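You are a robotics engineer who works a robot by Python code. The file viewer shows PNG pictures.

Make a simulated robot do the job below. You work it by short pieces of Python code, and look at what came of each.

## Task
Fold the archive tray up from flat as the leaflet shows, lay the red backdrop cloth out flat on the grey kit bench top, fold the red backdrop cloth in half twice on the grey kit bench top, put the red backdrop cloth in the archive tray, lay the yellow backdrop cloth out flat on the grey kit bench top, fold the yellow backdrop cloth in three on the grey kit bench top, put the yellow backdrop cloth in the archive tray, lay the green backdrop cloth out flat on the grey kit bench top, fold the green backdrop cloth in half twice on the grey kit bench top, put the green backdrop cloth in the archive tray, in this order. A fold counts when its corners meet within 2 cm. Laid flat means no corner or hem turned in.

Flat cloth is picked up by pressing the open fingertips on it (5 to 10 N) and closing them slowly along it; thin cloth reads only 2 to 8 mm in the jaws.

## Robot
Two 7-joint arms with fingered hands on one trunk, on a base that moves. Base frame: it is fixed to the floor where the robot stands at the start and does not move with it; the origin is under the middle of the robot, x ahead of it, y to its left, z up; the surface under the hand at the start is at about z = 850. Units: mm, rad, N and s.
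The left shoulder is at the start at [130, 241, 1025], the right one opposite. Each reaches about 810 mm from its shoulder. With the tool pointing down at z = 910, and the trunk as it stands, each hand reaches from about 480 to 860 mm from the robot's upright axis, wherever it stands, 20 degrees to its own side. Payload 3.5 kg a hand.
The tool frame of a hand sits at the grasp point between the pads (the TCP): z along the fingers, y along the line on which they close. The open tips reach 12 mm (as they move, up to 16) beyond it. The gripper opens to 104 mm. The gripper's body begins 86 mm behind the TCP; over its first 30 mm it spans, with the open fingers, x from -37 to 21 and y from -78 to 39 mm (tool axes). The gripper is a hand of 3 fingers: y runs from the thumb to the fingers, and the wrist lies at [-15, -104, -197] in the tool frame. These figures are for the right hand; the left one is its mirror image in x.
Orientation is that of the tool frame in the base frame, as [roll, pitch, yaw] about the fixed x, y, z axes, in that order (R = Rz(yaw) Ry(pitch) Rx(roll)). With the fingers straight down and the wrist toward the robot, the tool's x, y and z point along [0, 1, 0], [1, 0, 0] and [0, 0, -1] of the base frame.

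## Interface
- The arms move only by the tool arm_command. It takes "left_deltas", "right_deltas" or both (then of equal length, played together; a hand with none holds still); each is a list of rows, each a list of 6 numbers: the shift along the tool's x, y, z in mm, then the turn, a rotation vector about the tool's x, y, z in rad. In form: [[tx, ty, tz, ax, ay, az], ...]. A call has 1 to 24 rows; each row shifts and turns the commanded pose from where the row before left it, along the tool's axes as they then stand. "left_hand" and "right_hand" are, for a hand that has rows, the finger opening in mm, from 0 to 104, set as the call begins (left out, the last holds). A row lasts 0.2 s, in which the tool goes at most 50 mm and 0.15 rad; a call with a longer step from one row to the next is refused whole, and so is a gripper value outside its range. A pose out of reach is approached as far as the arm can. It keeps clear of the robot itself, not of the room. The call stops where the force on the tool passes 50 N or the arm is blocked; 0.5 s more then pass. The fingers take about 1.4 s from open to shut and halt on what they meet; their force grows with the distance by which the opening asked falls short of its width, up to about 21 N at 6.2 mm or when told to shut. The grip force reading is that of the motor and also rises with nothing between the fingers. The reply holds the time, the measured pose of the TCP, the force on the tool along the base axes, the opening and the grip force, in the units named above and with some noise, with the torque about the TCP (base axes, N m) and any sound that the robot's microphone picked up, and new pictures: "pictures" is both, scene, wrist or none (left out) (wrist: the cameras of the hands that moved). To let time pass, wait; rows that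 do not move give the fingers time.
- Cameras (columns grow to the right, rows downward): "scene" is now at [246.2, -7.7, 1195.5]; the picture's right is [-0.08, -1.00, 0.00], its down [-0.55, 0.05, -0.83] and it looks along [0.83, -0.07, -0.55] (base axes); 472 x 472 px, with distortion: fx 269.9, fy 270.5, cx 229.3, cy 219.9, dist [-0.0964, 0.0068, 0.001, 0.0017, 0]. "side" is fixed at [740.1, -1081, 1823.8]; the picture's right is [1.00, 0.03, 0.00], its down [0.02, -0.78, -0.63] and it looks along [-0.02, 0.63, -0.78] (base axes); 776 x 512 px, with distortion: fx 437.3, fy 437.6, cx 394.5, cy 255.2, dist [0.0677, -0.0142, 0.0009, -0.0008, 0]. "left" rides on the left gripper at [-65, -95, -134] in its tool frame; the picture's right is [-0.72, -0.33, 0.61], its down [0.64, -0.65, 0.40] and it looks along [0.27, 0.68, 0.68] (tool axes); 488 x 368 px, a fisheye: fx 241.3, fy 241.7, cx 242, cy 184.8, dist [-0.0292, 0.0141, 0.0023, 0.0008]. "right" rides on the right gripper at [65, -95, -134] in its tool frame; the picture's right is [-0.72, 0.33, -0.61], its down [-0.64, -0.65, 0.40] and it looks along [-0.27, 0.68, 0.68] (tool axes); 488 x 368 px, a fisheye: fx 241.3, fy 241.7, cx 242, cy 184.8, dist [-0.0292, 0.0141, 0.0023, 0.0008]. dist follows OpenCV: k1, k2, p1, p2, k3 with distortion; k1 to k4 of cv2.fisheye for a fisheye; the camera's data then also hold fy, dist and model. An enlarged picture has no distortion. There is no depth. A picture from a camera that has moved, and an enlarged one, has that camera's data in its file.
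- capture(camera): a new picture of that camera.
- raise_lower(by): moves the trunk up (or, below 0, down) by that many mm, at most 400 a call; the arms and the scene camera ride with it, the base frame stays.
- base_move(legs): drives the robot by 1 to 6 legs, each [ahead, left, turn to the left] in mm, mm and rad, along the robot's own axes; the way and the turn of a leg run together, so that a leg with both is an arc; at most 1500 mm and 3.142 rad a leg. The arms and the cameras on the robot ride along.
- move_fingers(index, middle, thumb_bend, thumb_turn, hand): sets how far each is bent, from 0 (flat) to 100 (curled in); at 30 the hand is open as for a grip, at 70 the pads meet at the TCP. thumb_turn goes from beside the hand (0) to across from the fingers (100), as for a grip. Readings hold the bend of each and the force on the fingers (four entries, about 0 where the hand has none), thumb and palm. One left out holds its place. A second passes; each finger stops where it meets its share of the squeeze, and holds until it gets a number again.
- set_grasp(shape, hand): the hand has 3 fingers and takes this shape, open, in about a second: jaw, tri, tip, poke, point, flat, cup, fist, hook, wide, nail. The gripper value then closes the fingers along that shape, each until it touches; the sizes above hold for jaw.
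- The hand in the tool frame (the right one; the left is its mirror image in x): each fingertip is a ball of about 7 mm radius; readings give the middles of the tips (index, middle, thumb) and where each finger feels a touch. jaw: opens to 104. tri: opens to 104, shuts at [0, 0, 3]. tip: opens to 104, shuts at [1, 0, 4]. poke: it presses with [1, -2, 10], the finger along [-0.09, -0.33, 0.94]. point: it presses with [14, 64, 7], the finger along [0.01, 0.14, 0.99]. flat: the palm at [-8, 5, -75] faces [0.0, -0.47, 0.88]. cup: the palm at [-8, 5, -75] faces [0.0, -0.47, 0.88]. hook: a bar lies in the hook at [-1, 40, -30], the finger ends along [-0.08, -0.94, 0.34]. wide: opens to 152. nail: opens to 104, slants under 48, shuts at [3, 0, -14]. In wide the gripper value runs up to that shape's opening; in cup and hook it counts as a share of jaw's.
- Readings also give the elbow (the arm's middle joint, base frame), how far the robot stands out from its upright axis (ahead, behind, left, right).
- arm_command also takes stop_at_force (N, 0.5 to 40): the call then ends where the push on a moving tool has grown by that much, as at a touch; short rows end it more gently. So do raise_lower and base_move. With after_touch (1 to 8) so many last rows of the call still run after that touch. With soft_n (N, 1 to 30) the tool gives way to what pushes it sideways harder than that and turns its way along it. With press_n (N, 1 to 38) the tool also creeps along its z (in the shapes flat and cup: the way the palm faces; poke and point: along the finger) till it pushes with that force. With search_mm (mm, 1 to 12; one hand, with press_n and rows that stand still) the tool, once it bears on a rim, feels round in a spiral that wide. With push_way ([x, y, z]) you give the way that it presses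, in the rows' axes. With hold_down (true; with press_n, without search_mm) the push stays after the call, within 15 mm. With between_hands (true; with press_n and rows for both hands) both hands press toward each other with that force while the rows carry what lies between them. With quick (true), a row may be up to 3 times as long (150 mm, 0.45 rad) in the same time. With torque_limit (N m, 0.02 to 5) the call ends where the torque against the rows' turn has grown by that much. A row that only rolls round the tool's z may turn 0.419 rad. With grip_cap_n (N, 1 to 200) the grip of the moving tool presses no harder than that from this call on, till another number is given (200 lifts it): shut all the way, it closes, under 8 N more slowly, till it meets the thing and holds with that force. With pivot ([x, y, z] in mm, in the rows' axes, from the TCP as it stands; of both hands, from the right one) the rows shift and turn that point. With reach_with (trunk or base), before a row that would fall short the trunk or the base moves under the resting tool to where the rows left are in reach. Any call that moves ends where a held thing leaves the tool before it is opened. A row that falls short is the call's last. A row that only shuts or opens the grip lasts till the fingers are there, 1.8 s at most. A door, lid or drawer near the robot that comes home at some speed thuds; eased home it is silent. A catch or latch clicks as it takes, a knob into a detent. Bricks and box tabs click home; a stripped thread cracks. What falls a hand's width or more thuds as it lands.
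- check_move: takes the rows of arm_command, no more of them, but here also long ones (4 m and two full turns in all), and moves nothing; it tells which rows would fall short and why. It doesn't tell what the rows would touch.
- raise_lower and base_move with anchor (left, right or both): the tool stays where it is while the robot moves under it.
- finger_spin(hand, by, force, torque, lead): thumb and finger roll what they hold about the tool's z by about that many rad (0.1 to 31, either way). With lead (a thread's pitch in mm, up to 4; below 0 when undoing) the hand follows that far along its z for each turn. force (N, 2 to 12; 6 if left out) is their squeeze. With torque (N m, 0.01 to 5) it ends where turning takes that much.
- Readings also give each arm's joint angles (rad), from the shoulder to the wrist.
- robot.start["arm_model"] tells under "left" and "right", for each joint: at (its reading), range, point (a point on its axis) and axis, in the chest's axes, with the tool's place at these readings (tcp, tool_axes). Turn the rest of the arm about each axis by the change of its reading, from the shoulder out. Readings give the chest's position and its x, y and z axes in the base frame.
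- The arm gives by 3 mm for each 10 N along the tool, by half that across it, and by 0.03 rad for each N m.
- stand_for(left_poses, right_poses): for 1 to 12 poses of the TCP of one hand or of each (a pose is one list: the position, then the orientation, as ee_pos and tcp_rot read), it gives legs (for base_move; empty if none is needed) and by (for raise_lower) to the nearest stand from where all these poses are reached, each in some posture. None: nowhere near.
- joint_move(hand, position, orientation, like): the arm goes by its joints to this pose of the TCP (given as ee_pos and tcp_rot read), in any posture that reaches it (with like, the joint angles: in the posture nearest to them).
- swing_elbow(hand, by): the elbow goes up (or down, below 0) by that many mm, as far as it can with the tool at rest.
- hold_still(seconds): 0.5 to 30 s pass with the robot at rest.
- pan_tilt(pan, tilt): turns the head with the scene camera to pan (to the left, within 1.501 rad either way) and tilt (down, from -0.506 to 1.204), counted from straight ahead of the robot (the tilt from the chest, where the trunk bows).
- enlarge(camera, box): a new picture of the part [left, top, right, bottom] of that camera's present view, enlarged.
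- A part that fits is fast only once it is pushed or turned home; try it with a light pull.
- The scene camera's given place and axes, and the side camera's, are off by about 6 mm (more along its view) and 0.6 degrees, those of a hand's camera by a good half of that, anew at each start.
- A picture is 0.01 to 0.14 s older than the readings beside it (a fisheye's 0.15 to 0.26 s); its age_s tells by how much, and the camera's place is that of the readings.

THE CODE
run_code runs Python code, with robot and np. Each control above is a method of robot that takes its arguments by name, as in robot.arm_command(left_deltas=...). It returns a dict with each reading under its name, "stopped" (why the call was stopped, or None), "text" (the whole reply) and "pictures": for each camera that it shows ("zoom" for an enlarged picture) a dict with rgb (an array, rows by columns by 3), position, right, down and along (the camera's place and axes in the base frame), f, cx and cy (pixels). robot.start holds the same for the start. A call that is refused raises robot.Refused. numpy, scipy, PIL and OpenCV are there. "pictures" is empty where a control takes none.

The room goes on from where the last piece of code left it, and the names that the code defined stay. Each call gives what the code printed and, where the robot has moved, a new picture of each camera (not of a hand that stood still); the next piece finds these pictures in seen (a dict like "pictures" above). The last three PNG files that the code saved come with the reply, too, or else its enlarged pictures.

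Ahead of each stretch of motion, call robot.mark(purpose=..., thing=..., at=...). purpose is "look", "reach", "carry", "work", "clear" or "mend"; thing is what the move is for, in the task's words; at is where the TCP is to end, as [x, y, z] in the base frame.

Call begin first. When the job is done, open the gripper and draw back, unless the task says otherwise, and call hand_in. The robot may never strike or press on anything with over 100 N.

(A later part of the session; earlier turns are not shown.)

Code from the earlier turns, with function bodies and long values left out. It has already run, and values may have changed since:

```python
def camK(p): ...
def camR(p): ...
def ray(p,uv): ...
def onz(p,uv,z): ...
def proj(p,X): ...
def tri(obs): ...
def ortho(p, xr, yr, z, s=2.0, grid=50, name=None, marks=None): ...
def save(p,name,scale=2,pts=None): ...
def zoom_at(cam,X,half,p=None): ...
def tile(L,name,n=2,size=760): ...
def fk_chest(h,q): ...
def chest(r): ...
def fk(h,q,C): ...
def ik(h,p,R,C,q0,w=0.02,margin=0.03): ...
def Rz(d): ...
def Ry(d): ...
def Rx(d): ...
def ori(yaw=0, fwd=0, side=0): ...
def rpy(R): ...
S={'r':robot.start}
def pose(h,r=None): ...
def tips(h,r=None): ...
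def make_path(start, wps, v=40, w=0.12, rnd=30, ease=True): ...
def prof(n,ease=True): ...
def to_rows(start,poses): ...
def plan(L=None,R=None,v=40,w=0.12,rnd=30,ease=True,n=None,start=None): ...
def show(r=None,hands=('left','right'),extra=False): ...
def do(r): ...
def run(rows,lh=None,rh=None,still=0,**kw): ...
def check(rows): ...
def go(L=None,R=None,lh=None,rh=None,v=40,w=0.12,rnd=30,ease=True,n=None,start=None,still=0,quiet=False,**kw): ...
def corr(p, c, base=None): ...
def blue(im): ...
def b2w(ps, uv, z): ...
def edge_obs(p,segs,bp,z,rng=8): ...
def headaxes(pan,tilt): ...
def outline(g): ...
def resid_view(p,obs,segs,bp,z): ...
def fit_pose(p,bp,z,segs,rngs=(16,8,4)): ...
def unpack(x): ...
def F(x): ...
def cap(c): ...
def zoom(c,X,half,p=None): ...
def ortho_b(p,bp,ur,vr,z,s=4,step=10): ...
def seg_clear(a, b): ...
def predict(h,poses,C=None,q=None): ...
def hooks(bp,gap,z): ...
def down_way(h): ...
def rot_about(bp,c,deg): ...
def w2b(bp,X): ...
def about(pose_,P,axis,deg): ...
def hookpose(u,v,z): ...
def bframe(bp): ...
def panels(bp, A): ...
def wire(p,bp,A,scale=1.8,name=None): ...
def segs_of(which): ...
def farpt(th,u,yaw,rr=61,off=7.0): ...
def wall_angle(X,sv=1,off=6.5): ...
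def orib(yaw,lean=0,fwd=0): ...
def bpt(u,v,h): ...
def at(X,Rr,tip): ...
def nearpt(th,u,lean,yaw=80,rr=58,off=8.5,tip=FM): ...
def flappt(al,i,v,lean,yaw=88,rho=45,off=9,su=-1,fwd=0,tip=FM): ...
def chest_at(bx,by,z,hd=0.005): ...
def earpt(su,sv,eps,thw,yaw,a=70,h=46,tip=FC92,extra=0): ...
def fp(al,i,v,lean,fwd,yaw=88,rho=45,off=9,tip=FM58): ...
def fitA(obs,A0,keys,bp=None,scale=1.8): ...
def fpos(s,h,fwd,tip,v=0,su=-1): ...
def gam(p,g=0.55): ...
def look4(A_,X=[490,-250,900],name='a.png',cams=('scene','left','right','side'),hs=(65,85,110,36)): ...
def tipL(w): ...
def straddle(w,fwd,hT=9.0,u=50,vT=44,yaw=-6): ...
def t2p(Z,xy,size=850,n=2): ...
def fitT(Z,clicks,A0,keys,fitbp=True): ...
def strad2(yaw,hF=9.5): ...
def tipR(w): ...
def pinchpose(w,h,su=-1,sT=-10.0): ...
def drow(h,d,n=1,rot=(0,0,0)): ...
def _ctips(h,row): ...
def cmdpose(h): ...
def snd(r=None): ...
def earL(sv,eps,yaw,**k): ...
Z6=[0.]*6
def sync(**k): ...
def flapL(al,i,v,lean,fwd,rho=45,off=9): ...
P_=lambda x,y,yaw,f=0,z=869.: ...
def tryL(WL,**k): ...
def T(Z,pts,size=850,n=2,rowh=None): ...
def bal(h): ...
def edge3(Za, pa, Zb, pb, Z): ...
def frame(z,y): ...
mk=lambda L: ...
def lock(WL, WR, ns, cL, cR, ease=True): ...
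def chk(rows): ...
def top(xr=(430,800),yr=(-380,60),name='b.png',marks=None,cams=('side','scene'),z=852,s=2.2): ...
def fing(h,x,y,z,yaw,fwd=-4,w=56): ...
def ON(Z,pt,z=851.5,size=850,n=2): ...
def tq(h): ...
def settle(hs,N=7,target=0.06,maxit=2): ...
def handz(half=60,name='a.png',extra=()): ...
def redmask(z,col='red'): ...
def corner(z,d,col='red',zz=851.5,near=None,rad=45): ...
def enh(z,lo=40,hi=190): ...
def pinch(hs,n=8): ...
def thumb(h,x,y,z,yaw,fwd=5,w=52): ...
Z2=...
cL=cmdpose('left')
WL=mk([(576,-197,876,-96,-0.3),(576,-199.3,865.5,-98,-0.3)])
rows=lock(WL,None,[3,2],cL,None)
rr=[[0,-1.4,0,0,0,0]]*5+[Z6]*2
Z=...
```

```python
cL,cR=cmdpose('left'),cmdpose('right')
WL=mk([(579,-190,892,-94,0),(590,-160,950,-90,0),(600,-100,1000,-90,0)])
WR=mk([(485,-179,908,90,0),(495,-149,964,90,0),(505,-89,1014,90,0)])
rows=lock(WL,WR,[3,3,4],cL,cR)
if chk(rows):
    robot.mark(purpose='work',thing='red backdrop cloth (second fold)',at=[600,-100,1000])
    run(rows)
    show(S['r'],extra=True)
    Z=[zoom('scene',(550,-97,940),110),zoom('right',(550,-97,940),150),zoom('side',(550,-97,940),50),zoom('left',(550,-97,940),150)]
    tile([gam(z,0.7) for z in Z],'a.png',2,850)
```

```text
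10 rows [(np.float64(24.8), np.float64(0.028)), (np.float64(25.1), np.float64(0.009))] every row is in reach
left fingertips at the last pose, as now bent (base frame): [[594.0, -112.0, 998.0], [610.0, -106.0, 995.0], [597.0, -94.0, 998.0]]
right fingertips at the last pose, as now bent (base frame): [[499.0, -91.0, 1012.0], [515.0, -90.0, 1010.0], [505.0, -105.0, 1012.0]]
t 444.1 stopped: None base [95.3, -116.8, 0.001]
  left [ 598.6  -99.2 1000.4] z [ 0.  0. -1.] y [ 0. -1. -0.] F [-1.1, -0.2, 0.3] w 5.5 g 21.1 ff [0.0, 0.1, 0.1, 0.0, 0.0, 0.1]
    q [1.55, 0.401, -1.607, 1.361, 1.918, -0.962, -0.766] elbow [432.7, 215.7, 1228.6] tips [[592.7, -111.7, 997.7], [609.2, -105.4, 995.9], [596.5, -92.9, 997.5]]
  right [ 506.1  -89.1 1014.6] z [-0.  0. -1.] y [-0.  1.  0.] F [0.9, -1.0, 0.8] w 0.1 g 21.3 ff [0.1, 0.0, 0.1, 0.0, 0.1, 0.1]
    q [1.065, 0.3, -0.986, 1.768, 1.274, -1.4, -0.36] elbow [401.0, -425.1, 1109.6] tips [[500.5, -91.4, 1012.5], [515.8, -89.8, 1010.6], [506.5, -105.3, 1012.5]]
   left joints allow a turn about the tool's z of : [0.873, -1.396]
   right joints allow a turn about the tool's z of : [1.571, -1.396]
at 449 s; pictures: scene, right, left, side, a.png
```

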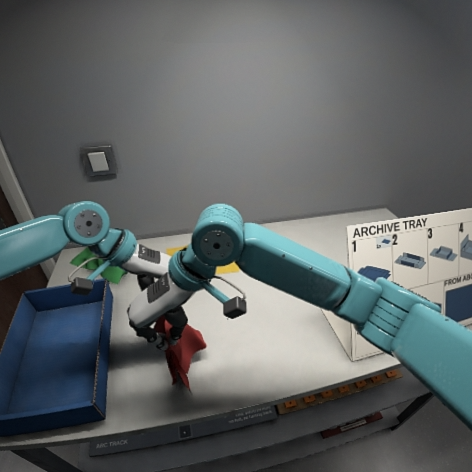

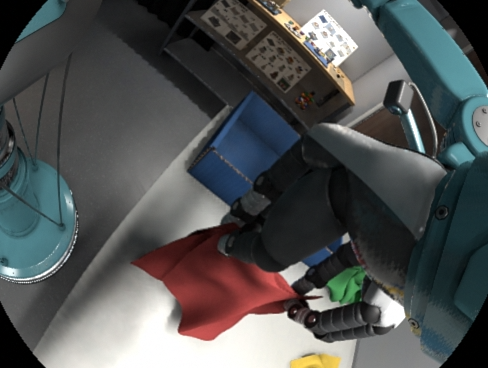

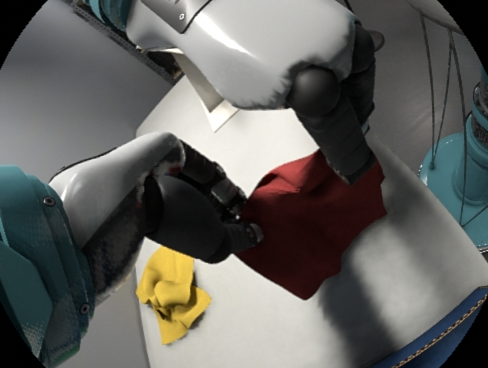

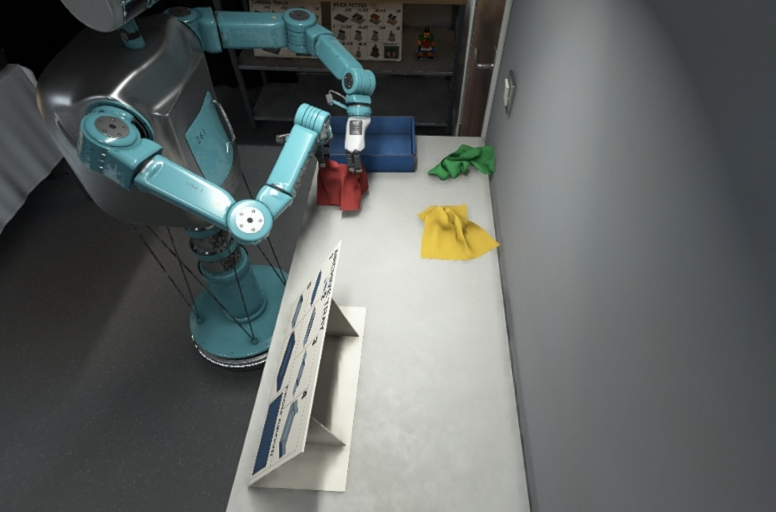

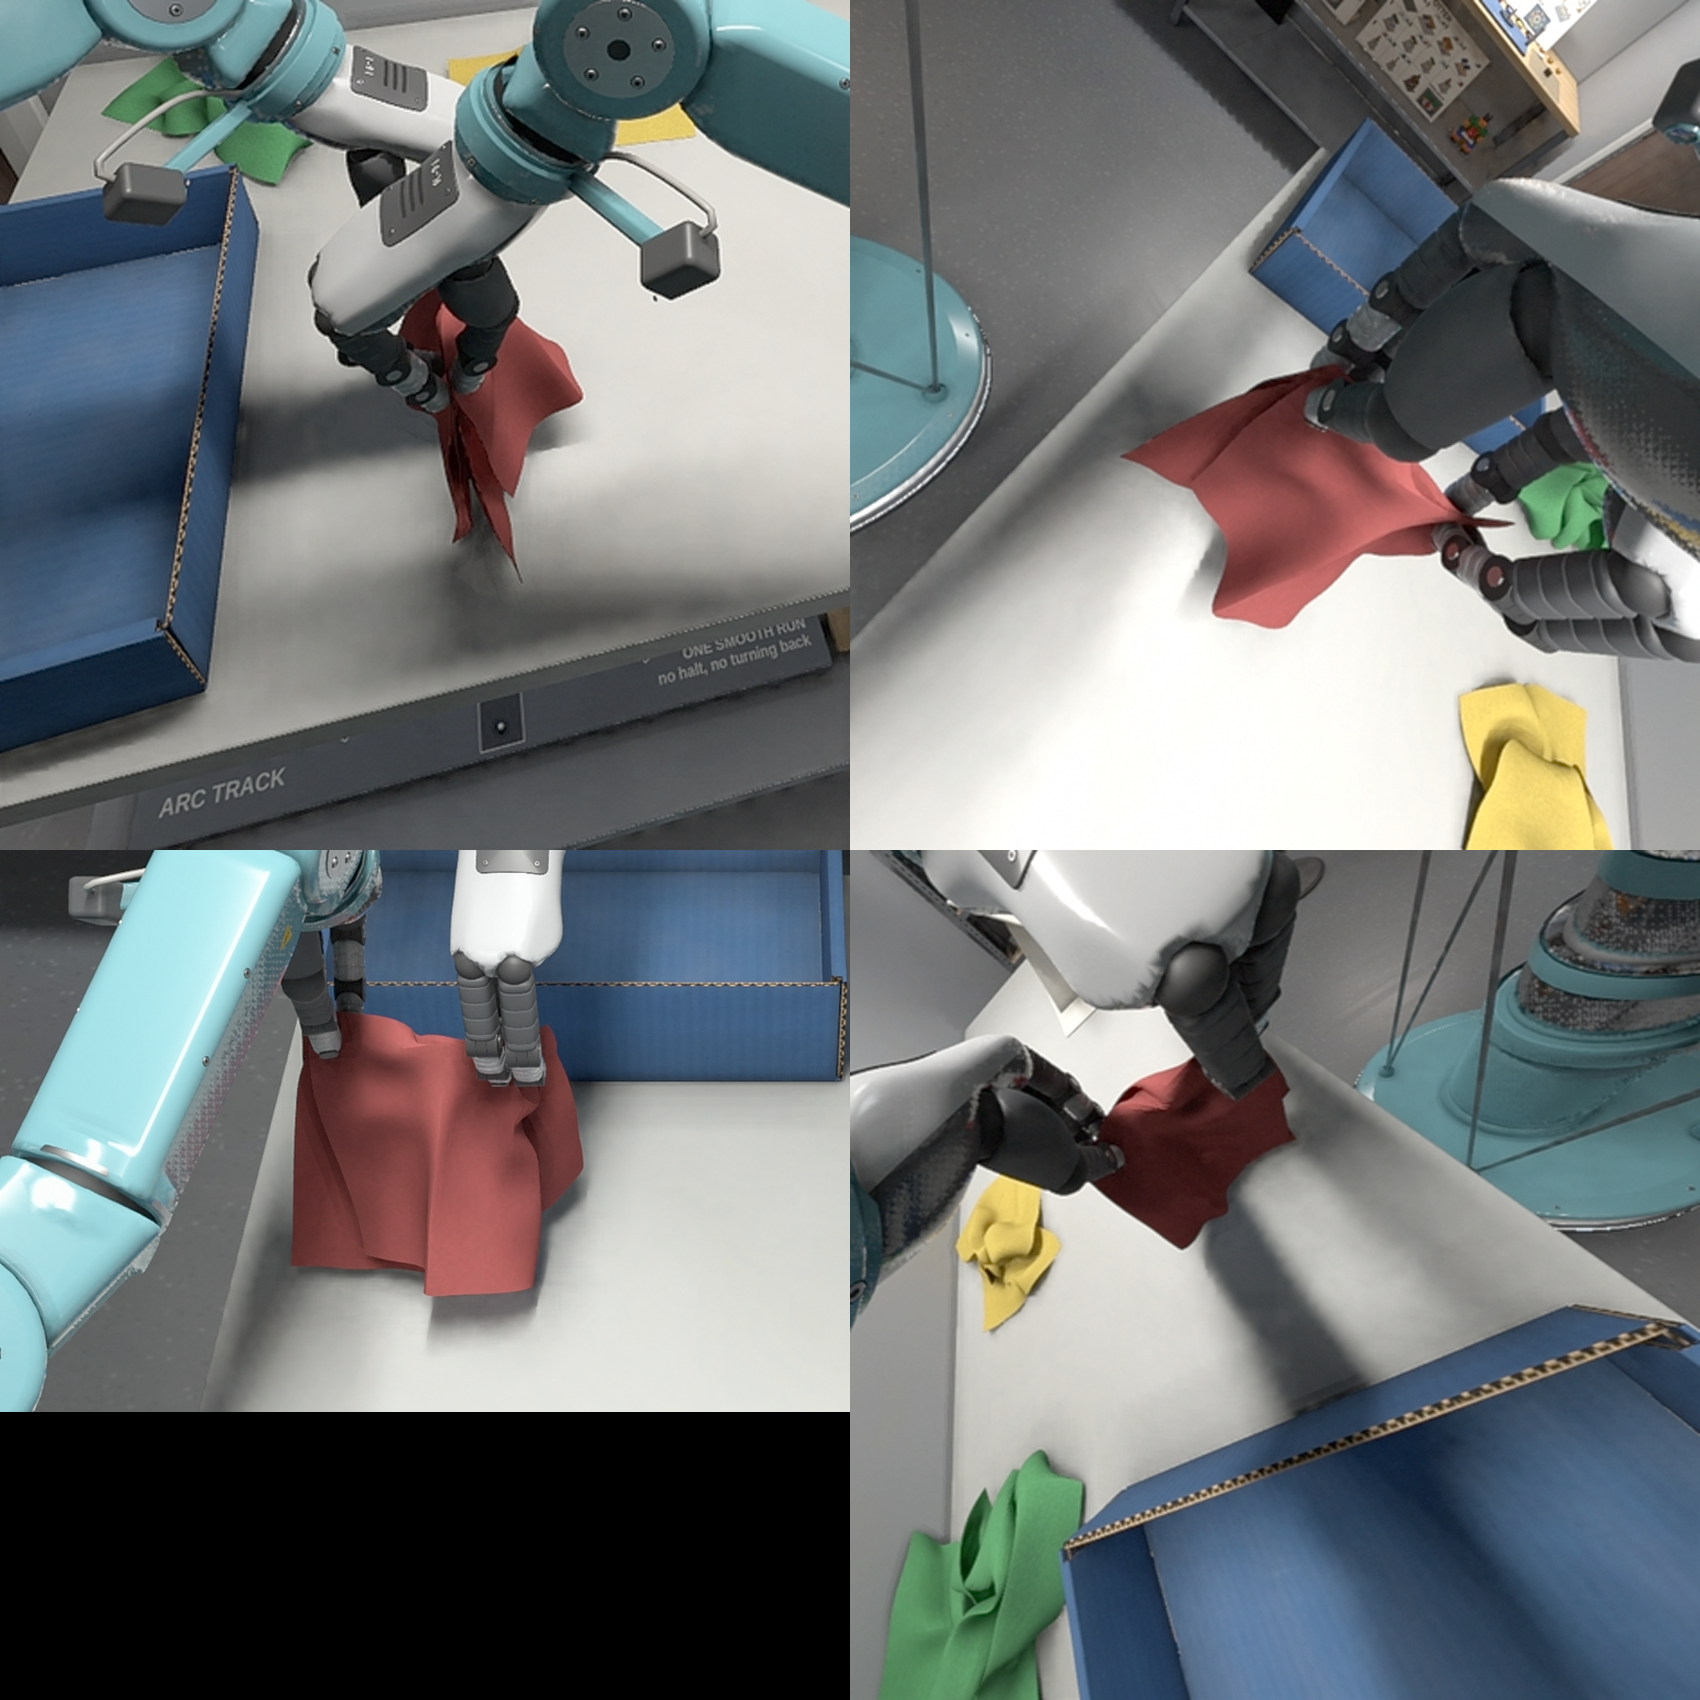

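```python
cL,cR=cmdpose('left'),cmdpose('right')
path=[(-195,1000,0,0,14),(-216,988,2,0,14),(-198,966,6,0,14),(-163,935,10,4,10),(-125,903,14,9,4),(-85,877,16,14,0)]
WL=mk([(592,y-1,z,-90,f) for y,z,f,dy,dz in path])
WR=mk([(497,y+8+dy,z+dz,90,-f*0.8) for y,z,f,dy,dz in path])
rows=lock(WL,WR,[4,2,2,2,2,3],cL,cR)
predict('right',WR)
if chk(rows):
    robot.mark(purpose='work',thing='red backdrop cloth (second fold)',at=[592,-86,877])
    run(rows)
    show(S['r'],extra=True)
    Z=[zoom('scene',(545,-140,860),80),zoom('right',(545,-140,860),150),zoom('side',(545,-140,860),40),zoom('left',(545,-140,860),150)]
    tile([gam(z,0.7) for z in Z],'a.png',2,850)
```

```text
right [ 497. -187. 1014.] err 0.0 0.0 q [0.98, 0.58, -0.87, 1.94, 1.41, -1.42, -0.47] elbow [ 362.7 -504.6 1108.6] wrist [ 512.  -291.4 1211.2] leaflet 187
right [ 497. -208. 1002.] err 0.0 0.0 q [0.95, 0.63, -0.87, 1.94, 1.42, -1.42, -0.51] elbow [ 353.3 -517.5 1108.5] wrist [ 512.  -306.9 1202.1] leaflet 184
right [ 497. -190.  980.] err 0.0 0.0 q [0.96, 0.56, -0.94, 1.91, 1.33, -1.43, -0.47] elbow [ 361.7 -498.2 1101.5] wrist [ 512.  -277.6 1185.3] leaflet 184
right [ 497. -151.  945.] err 0.0 0.0 q [0.96, 0.43, -1.04, 1.81, 1.2, -1.41, -0.44] elbow [ 372.7 -460.4 1088.5] wrist [ 512.  -227.  1154.9] leaflet 184
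right [ 497. -108.  907.] err 0.0 0.0 q [0.95, 0.28, -1.13, 1.66, 1.08, -1.38, -0.41] elbow [ 380.  -415.1 1077.7] wrist [ 512.  -172.2 1120.8] leaflet 189
right [497. -63. 877.] err 0.0 0.0 q [0.95, 0.12, -1.2, 1.48, 1.01, -1.32, -0.42] elbow [ 382.3 -368.2 1072.1] wrist [ 512.  -121.2 1092.5] leaflet 204
15 rows [(np.float64(31.1), np.float64(0.039)), (np.float64(31.9), np.float64(0.031))] every row is in reach
left fingertips at the last pose, as now bent (base frame): [[587.0, -98.0, 878.0], [603.0, -93.0, 873.0], [590.0, -81.0, 873.0]]
right fingertips at the last pose, as now bent (base frame): [[491.0, -66.0, 875.0], [507.0, -65.0, 873.0], [497.0, -79.0, 878.0]]
t 457.5 stopped: None base [95.3, -116.8, 0.001]
  left [590.8 -86.  875.3] z [ 0.  -0.3 -1. ] y [-0.  -1.   0.3] F [-1.2, 0.2, -0.8] w 5.4 g 20.9 ff [0.1, 0.0, 0.0, 0.1, 0.0, 0.1]
    q [1.122, 0.445, -1.405, 1.171, 2.066, -0.841, -1.309] elbow [391.1, 227.8, 1121.6] tips [[584.8, -98.8, 876.1], [601.4, -93.2, 872.7], [588.7, -80.7, 870.8]]
  right [496.2 -64.6 877.1] z [ 0.  -0.2 -1. ] y [-0.   1.  -0.2] F [2.1, -1.4, 0.6] w 0.1 g 21.8 ff [0.0, 0.0, 0.1, 0.0, 0.0, 0.1]
    q [0.949, 0.129, -1.19, 1.487, 1.007, -1.333, -0.415] elbow [384.1, -371.3, 1069.7] tips [[490.6, -67.3, 875.6], [505.9, -66.1, 873.4], [496.4, -80.3, 878.3]]
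   left joints allow a turn about the tool's z of : [0.698, -0.349]
   right joints allow a turn about the tool's z of : [1.92, -1.047]
at 458 s; pictures: scene, right, left, side, a.png
```

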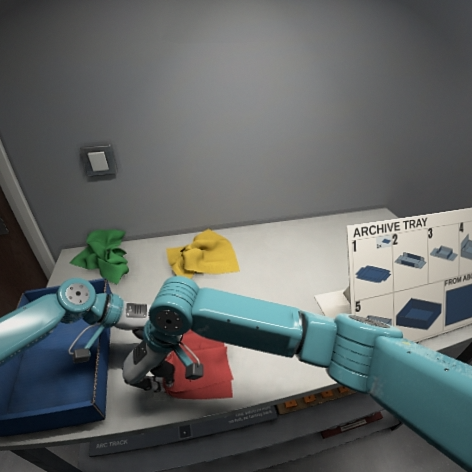

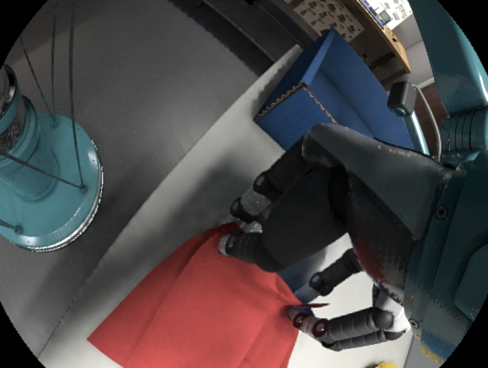

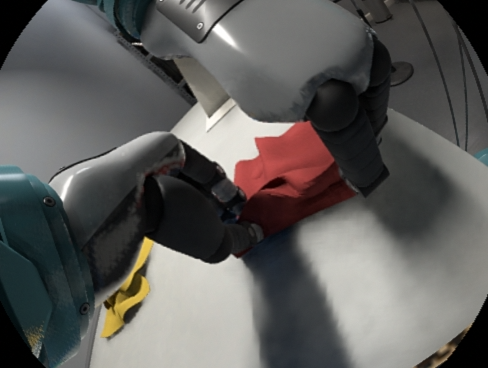

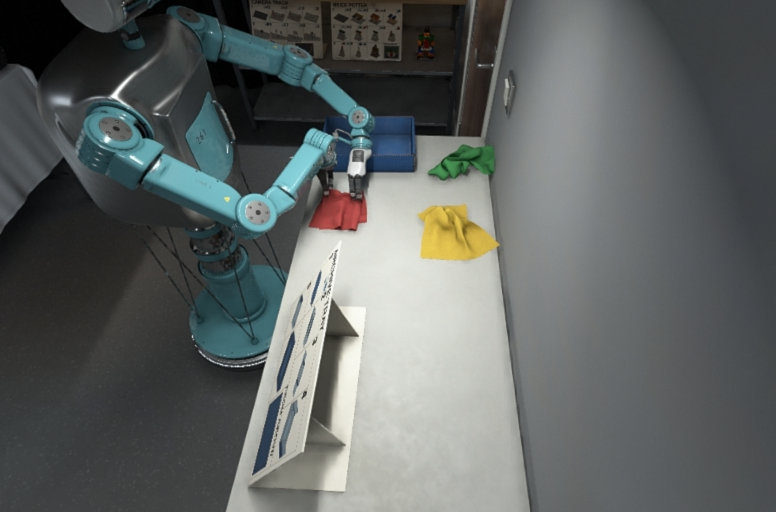

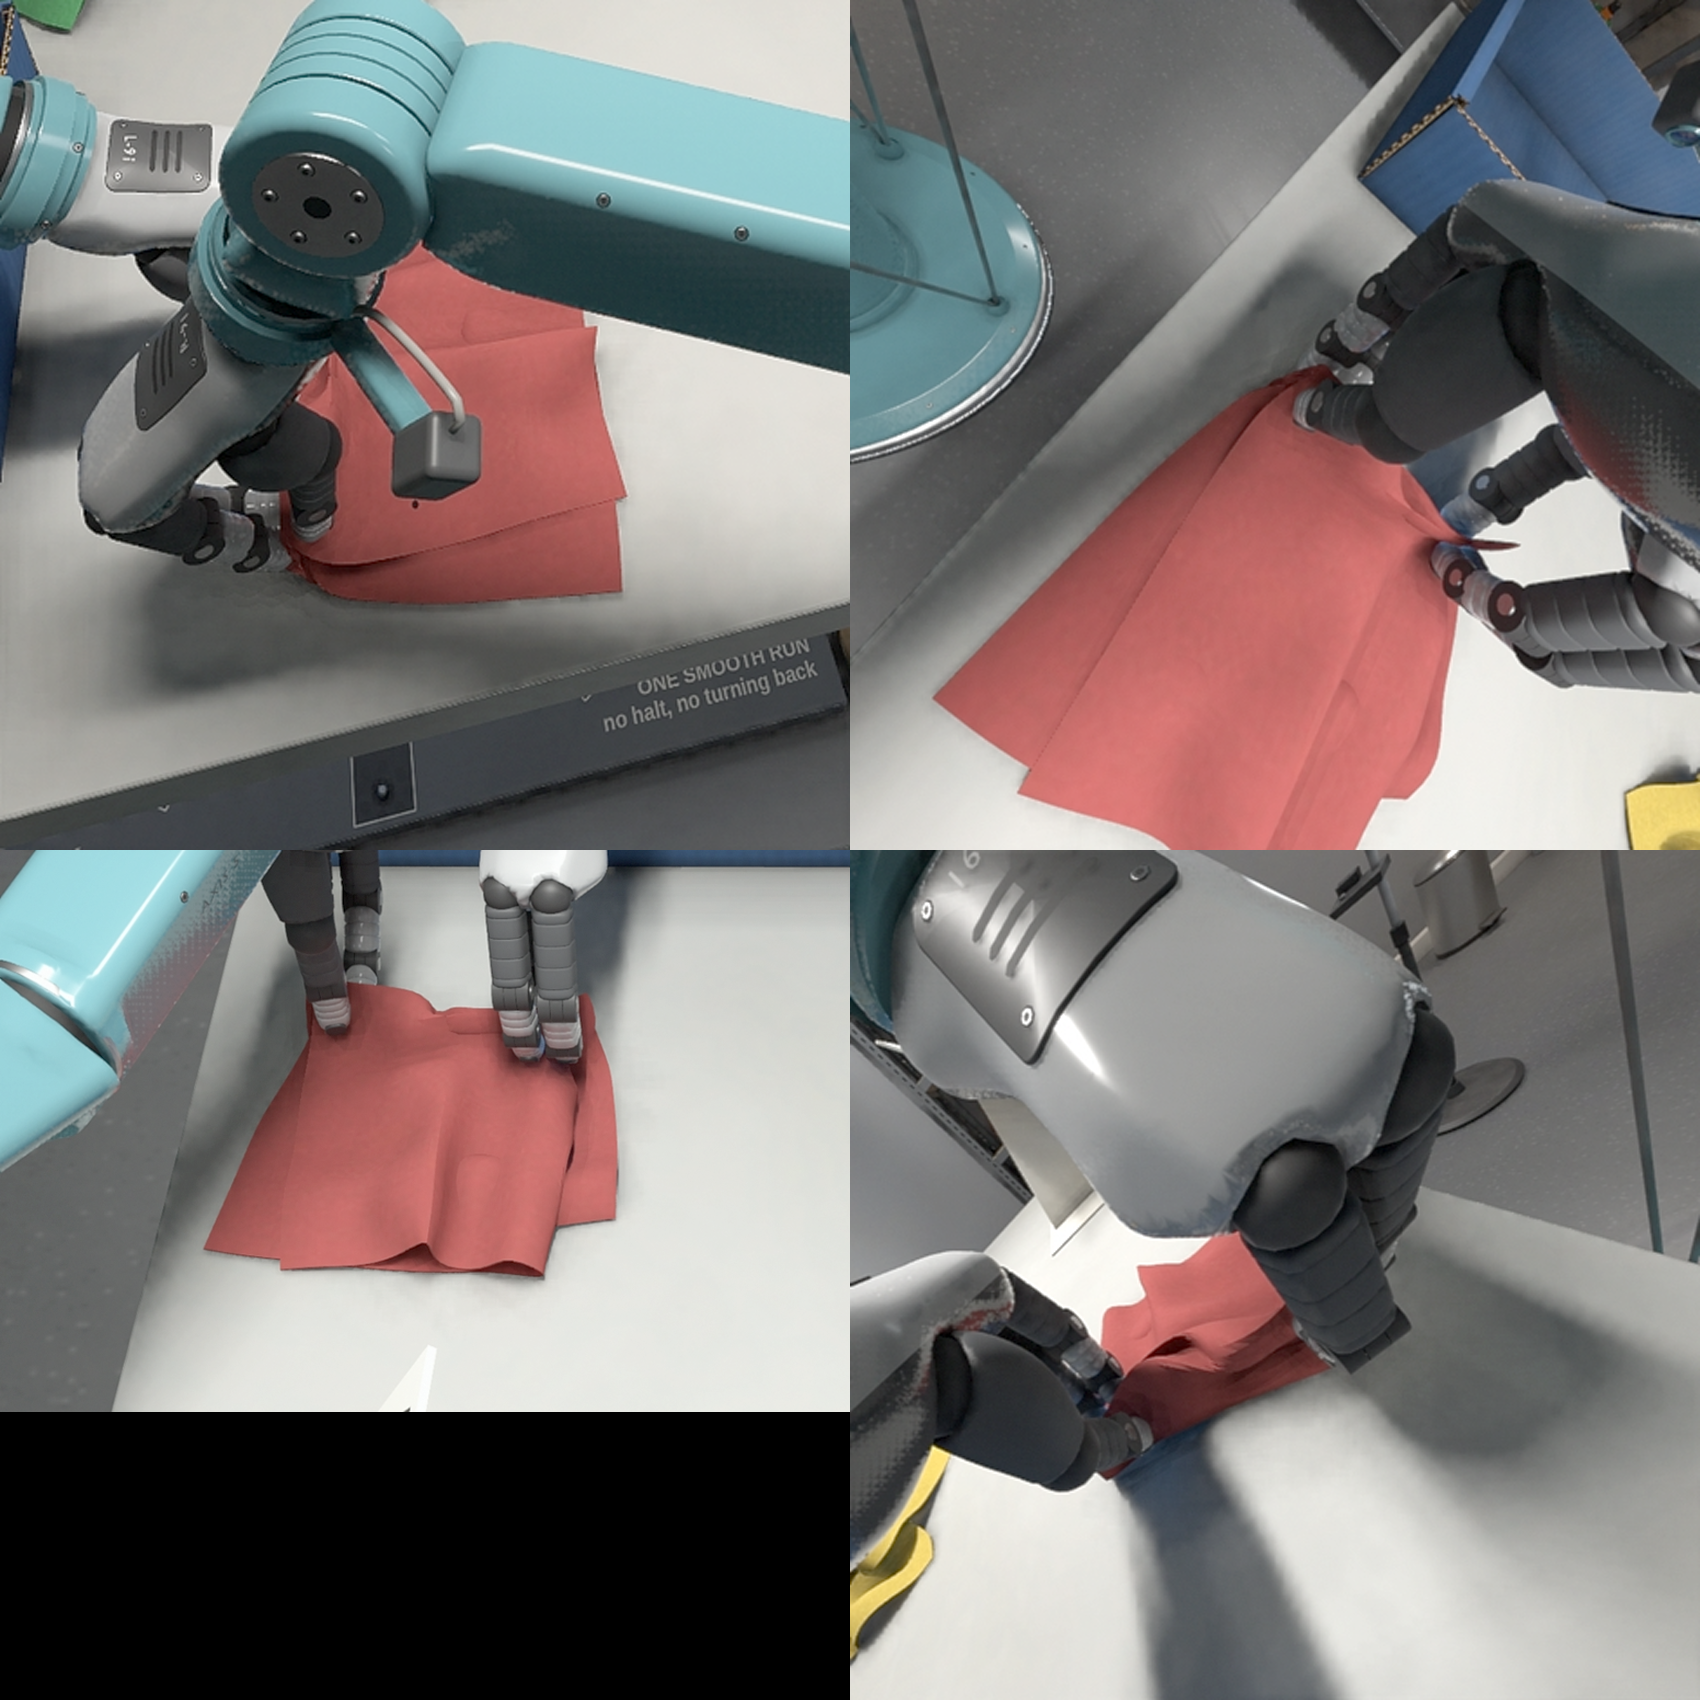

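```python
A=T(Z,[(281,1270),(627,496),(1018,793)])
B=T(Z,[(204,1248),(622,591),(933,697)])
E1=T(Z,[(544,1277),(1103,1312)]);ON(Z,(544,1277),853)
E2=T(Z,[(615,1219),(1408,799)]);ON(Z,(615,1219),852)
Z2=[zoom('scene',(480,-100,865),30),zoom('right',(480,-95,865),60),zoom('side',(600,-120,865),18),zoom('left',(560,-85,865),70)]
tile([gam(z,0.55) for z in Z2],'a.png',2,850)
ZZ=top((420,660),(-260,-20),z=853,s=3.2)
```

```text
[ 488.9 -209.4  849. ] [0.5 0.8 1.1] [[489.9, -210.8], [488.8, -209.5], [487.2, -208.2]]
[ 454.2 -198.1  849.7] [0.7 1.  1.5] [[455.3, -199.1], [454.7, -198.5], [452.6, -197.1]]
[ 599.1 -221.3  860.3] [4.1 4.1] [[601.7, -211.9], [600.3, -242.4]]
[ 602.  -213.7  853. ]
[ 629.5 -176.   849.5] [0.3 0.3] [[629.5, -177.8], [628.3, -175.5]]
[ 629.7 -178.7  852. ]
at 458 s; pictures: a.png, b.png
```

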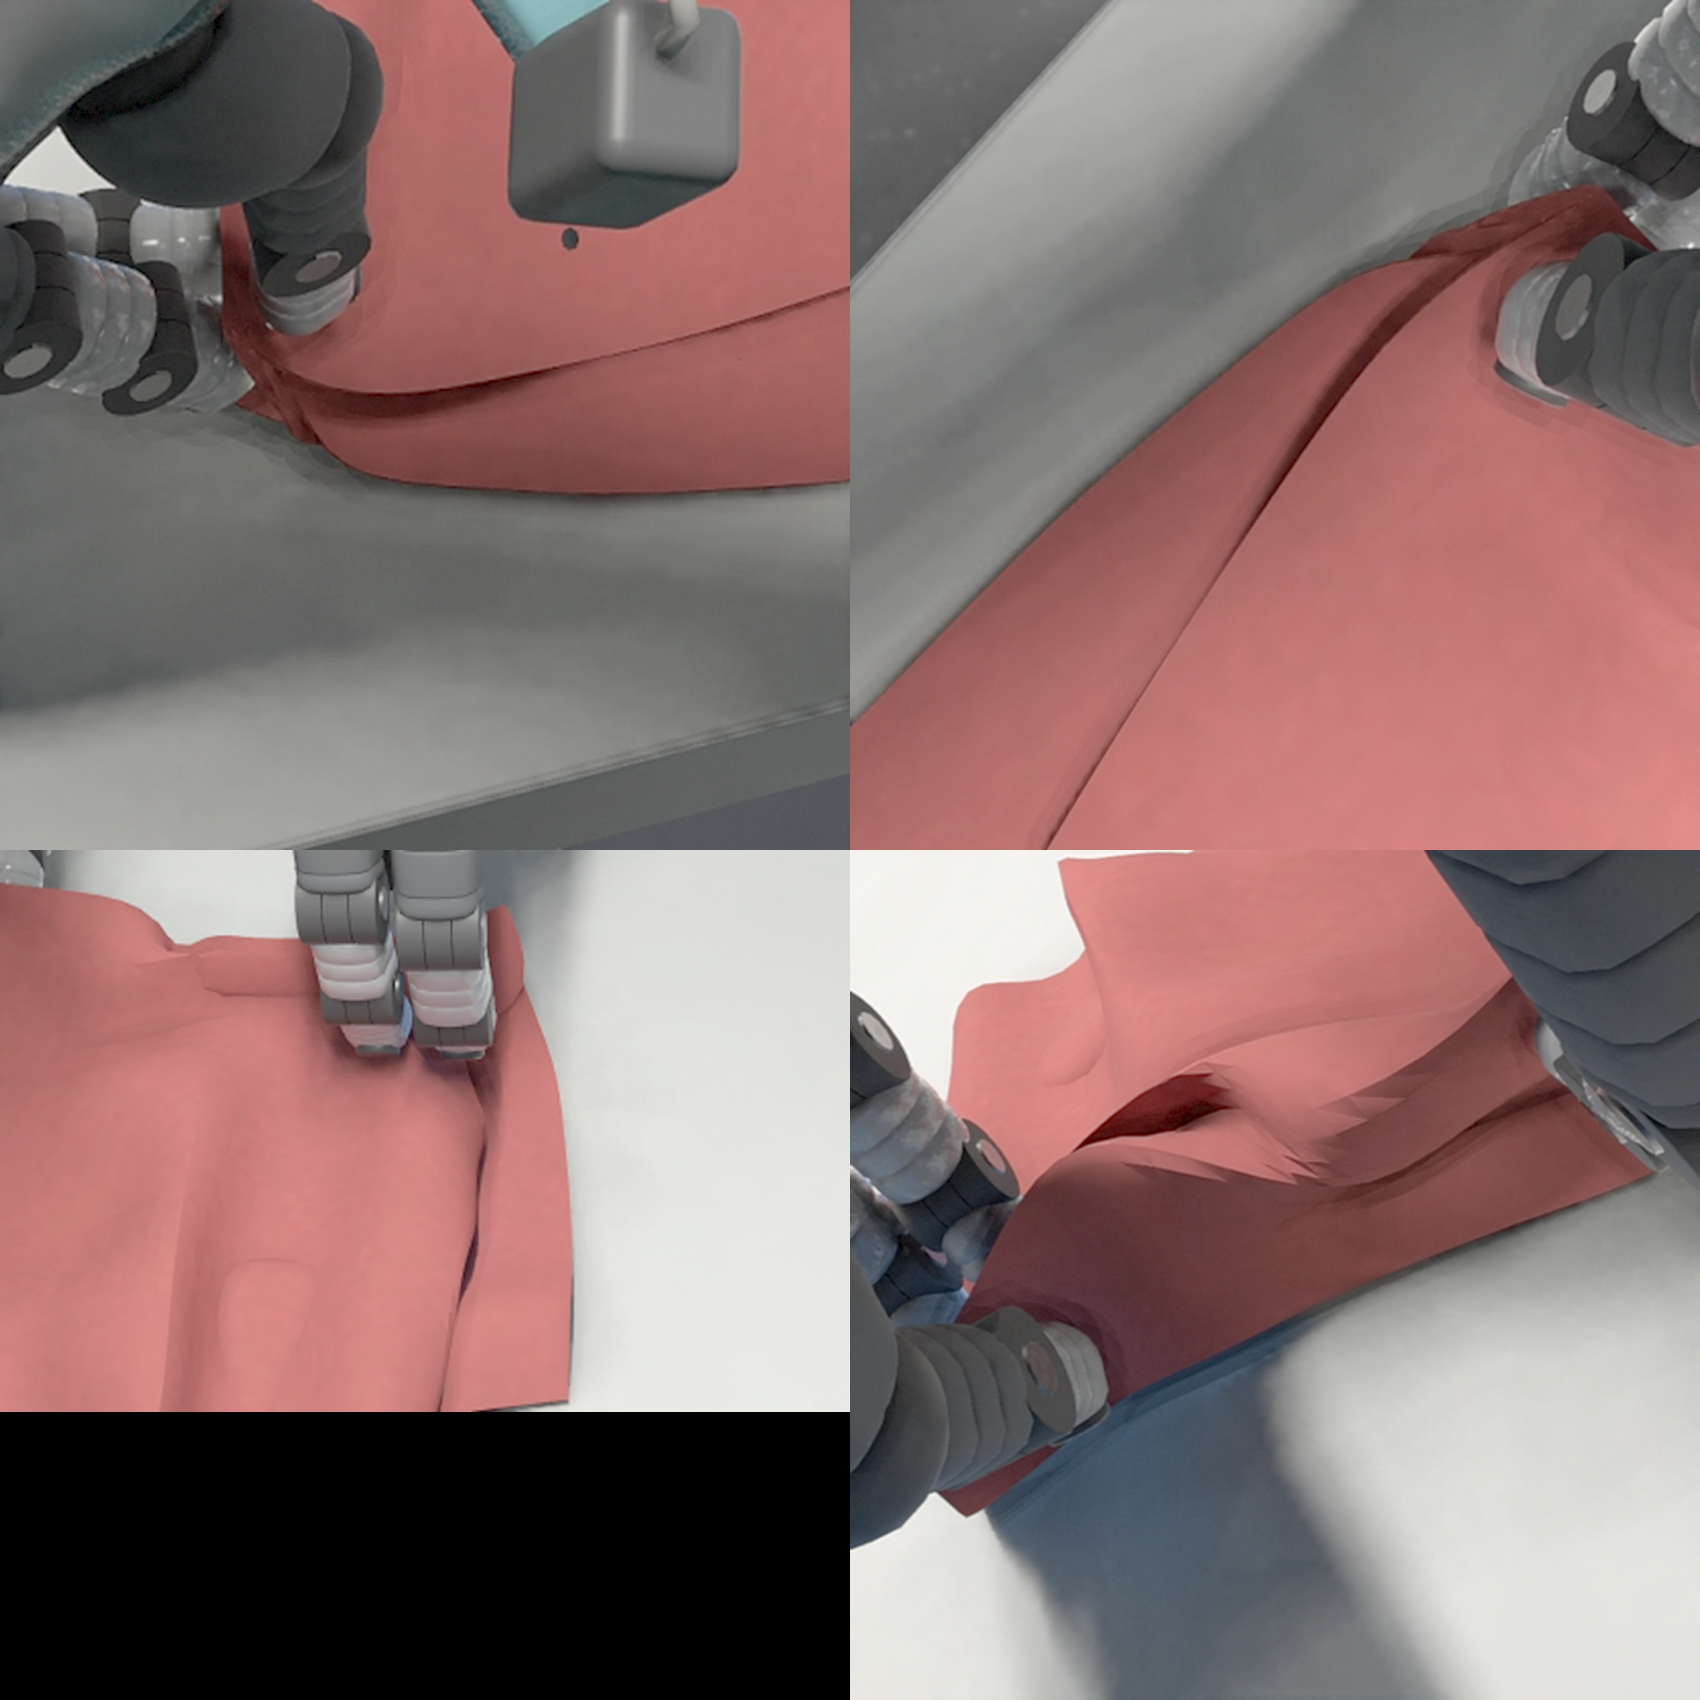

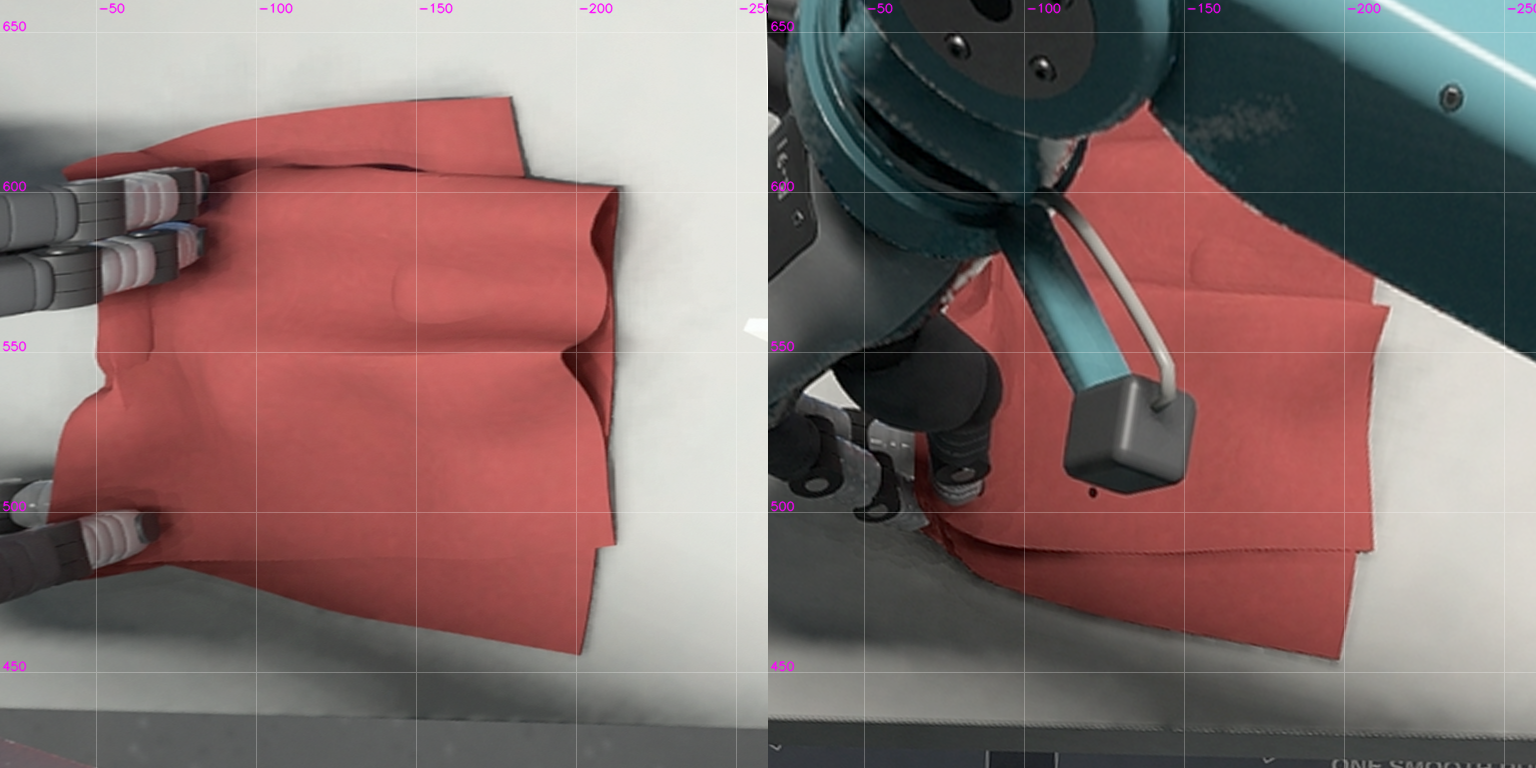

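```python
cL,cR=cmdpose('left'),cmdpose('right')
WL=mk([(593,-75,874,-88,13),(592,-62,867,-86,9)])
WR=mk([(497,-63,873,92,-12),(497,-62,868,94,-10)])
rows=lock(WL,WR,[3,3],cL,cR)
if chk(rows):
    robot.mark(purpose='work',thing='red backdrop cloth (second fold, line up the halves)',at=[592,-62,867])
    run(rows)
    show(S['r'],extra=True)
    Z=[zoom('scene',(545,-130,860),80),zoom('right',(545,-150,860),150),zoom('side',(545,-130,860),40),zoom('left',(545,-100,860),110)]
    tile([gam(z,0.7) for z in Z],'a.png',2,850)
    ZZ=top((420,660),(-260,-20),z=853,s=3.2)
```

```text
6 rows [(np.float64(5.4), np.float64(0.028)), (np.float64(1.9), np.float64(0.018))] every row is in reach
left fingertips at the last pose, as now bent (base frame): [[587.0, -75.0, 866.0], [603.0, -68.0, 862.0], [589.0, -57.0, 863.0]]
right fingertips at the last pose, as now bent (base frame): [[491.0, -65.0, 866.0], [507.0, -63.0, 864.0], [499.0, -78.0, 869.0]]
t 459.1 stopped: None base [95.3, -116.8, 0.001]
  left [591.4 -62.9 867.9] z [ 0.  -0.2 -1. ] y [ 0.1 -1.   0.2] F [-2.8, -1.3, 3.4] w 5.4 g 21.3 ff [0.0, 0.1, 0.0, 0.0, 0.1, 0.1]
    q [1.19, 0.499, -1.525, 1.258, 1.976, -0.754, -1.124] elbow [392.4, 241.9, 1134.9] tips [[586.4, -76.1, 867.3], [602.5, -68.9, 864.5], [588.1, -57.7, 864.5]]
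  right [496.3 -61.3 869. ] z [ 0.  -0.2 -1. ] y [-0.1  1.  -0.2] F [0.2, -0.3, 3.0] w 0.1 g 21.0 ff [0.0, 0.0, 0.1, 0.0, 0.0, 0.0]
    q [0.929, 0.136, -1.183, 1.459, 1.052, -1.281, -0.529] elbow [379.3, -372.5, 1066.2] tips [[490.5, -64.1, 866.3], [506.2, -61.1, 864.5], [497.5, -77.0, 869.3]]
   left joints allow a turn about the tool's z of : [0.873, -0.349]
   right joints allow a turn about the tool's z of : [1.92, -1.047]
at 459 s; pictures: scene, right, left, side, a.png, b.png
```

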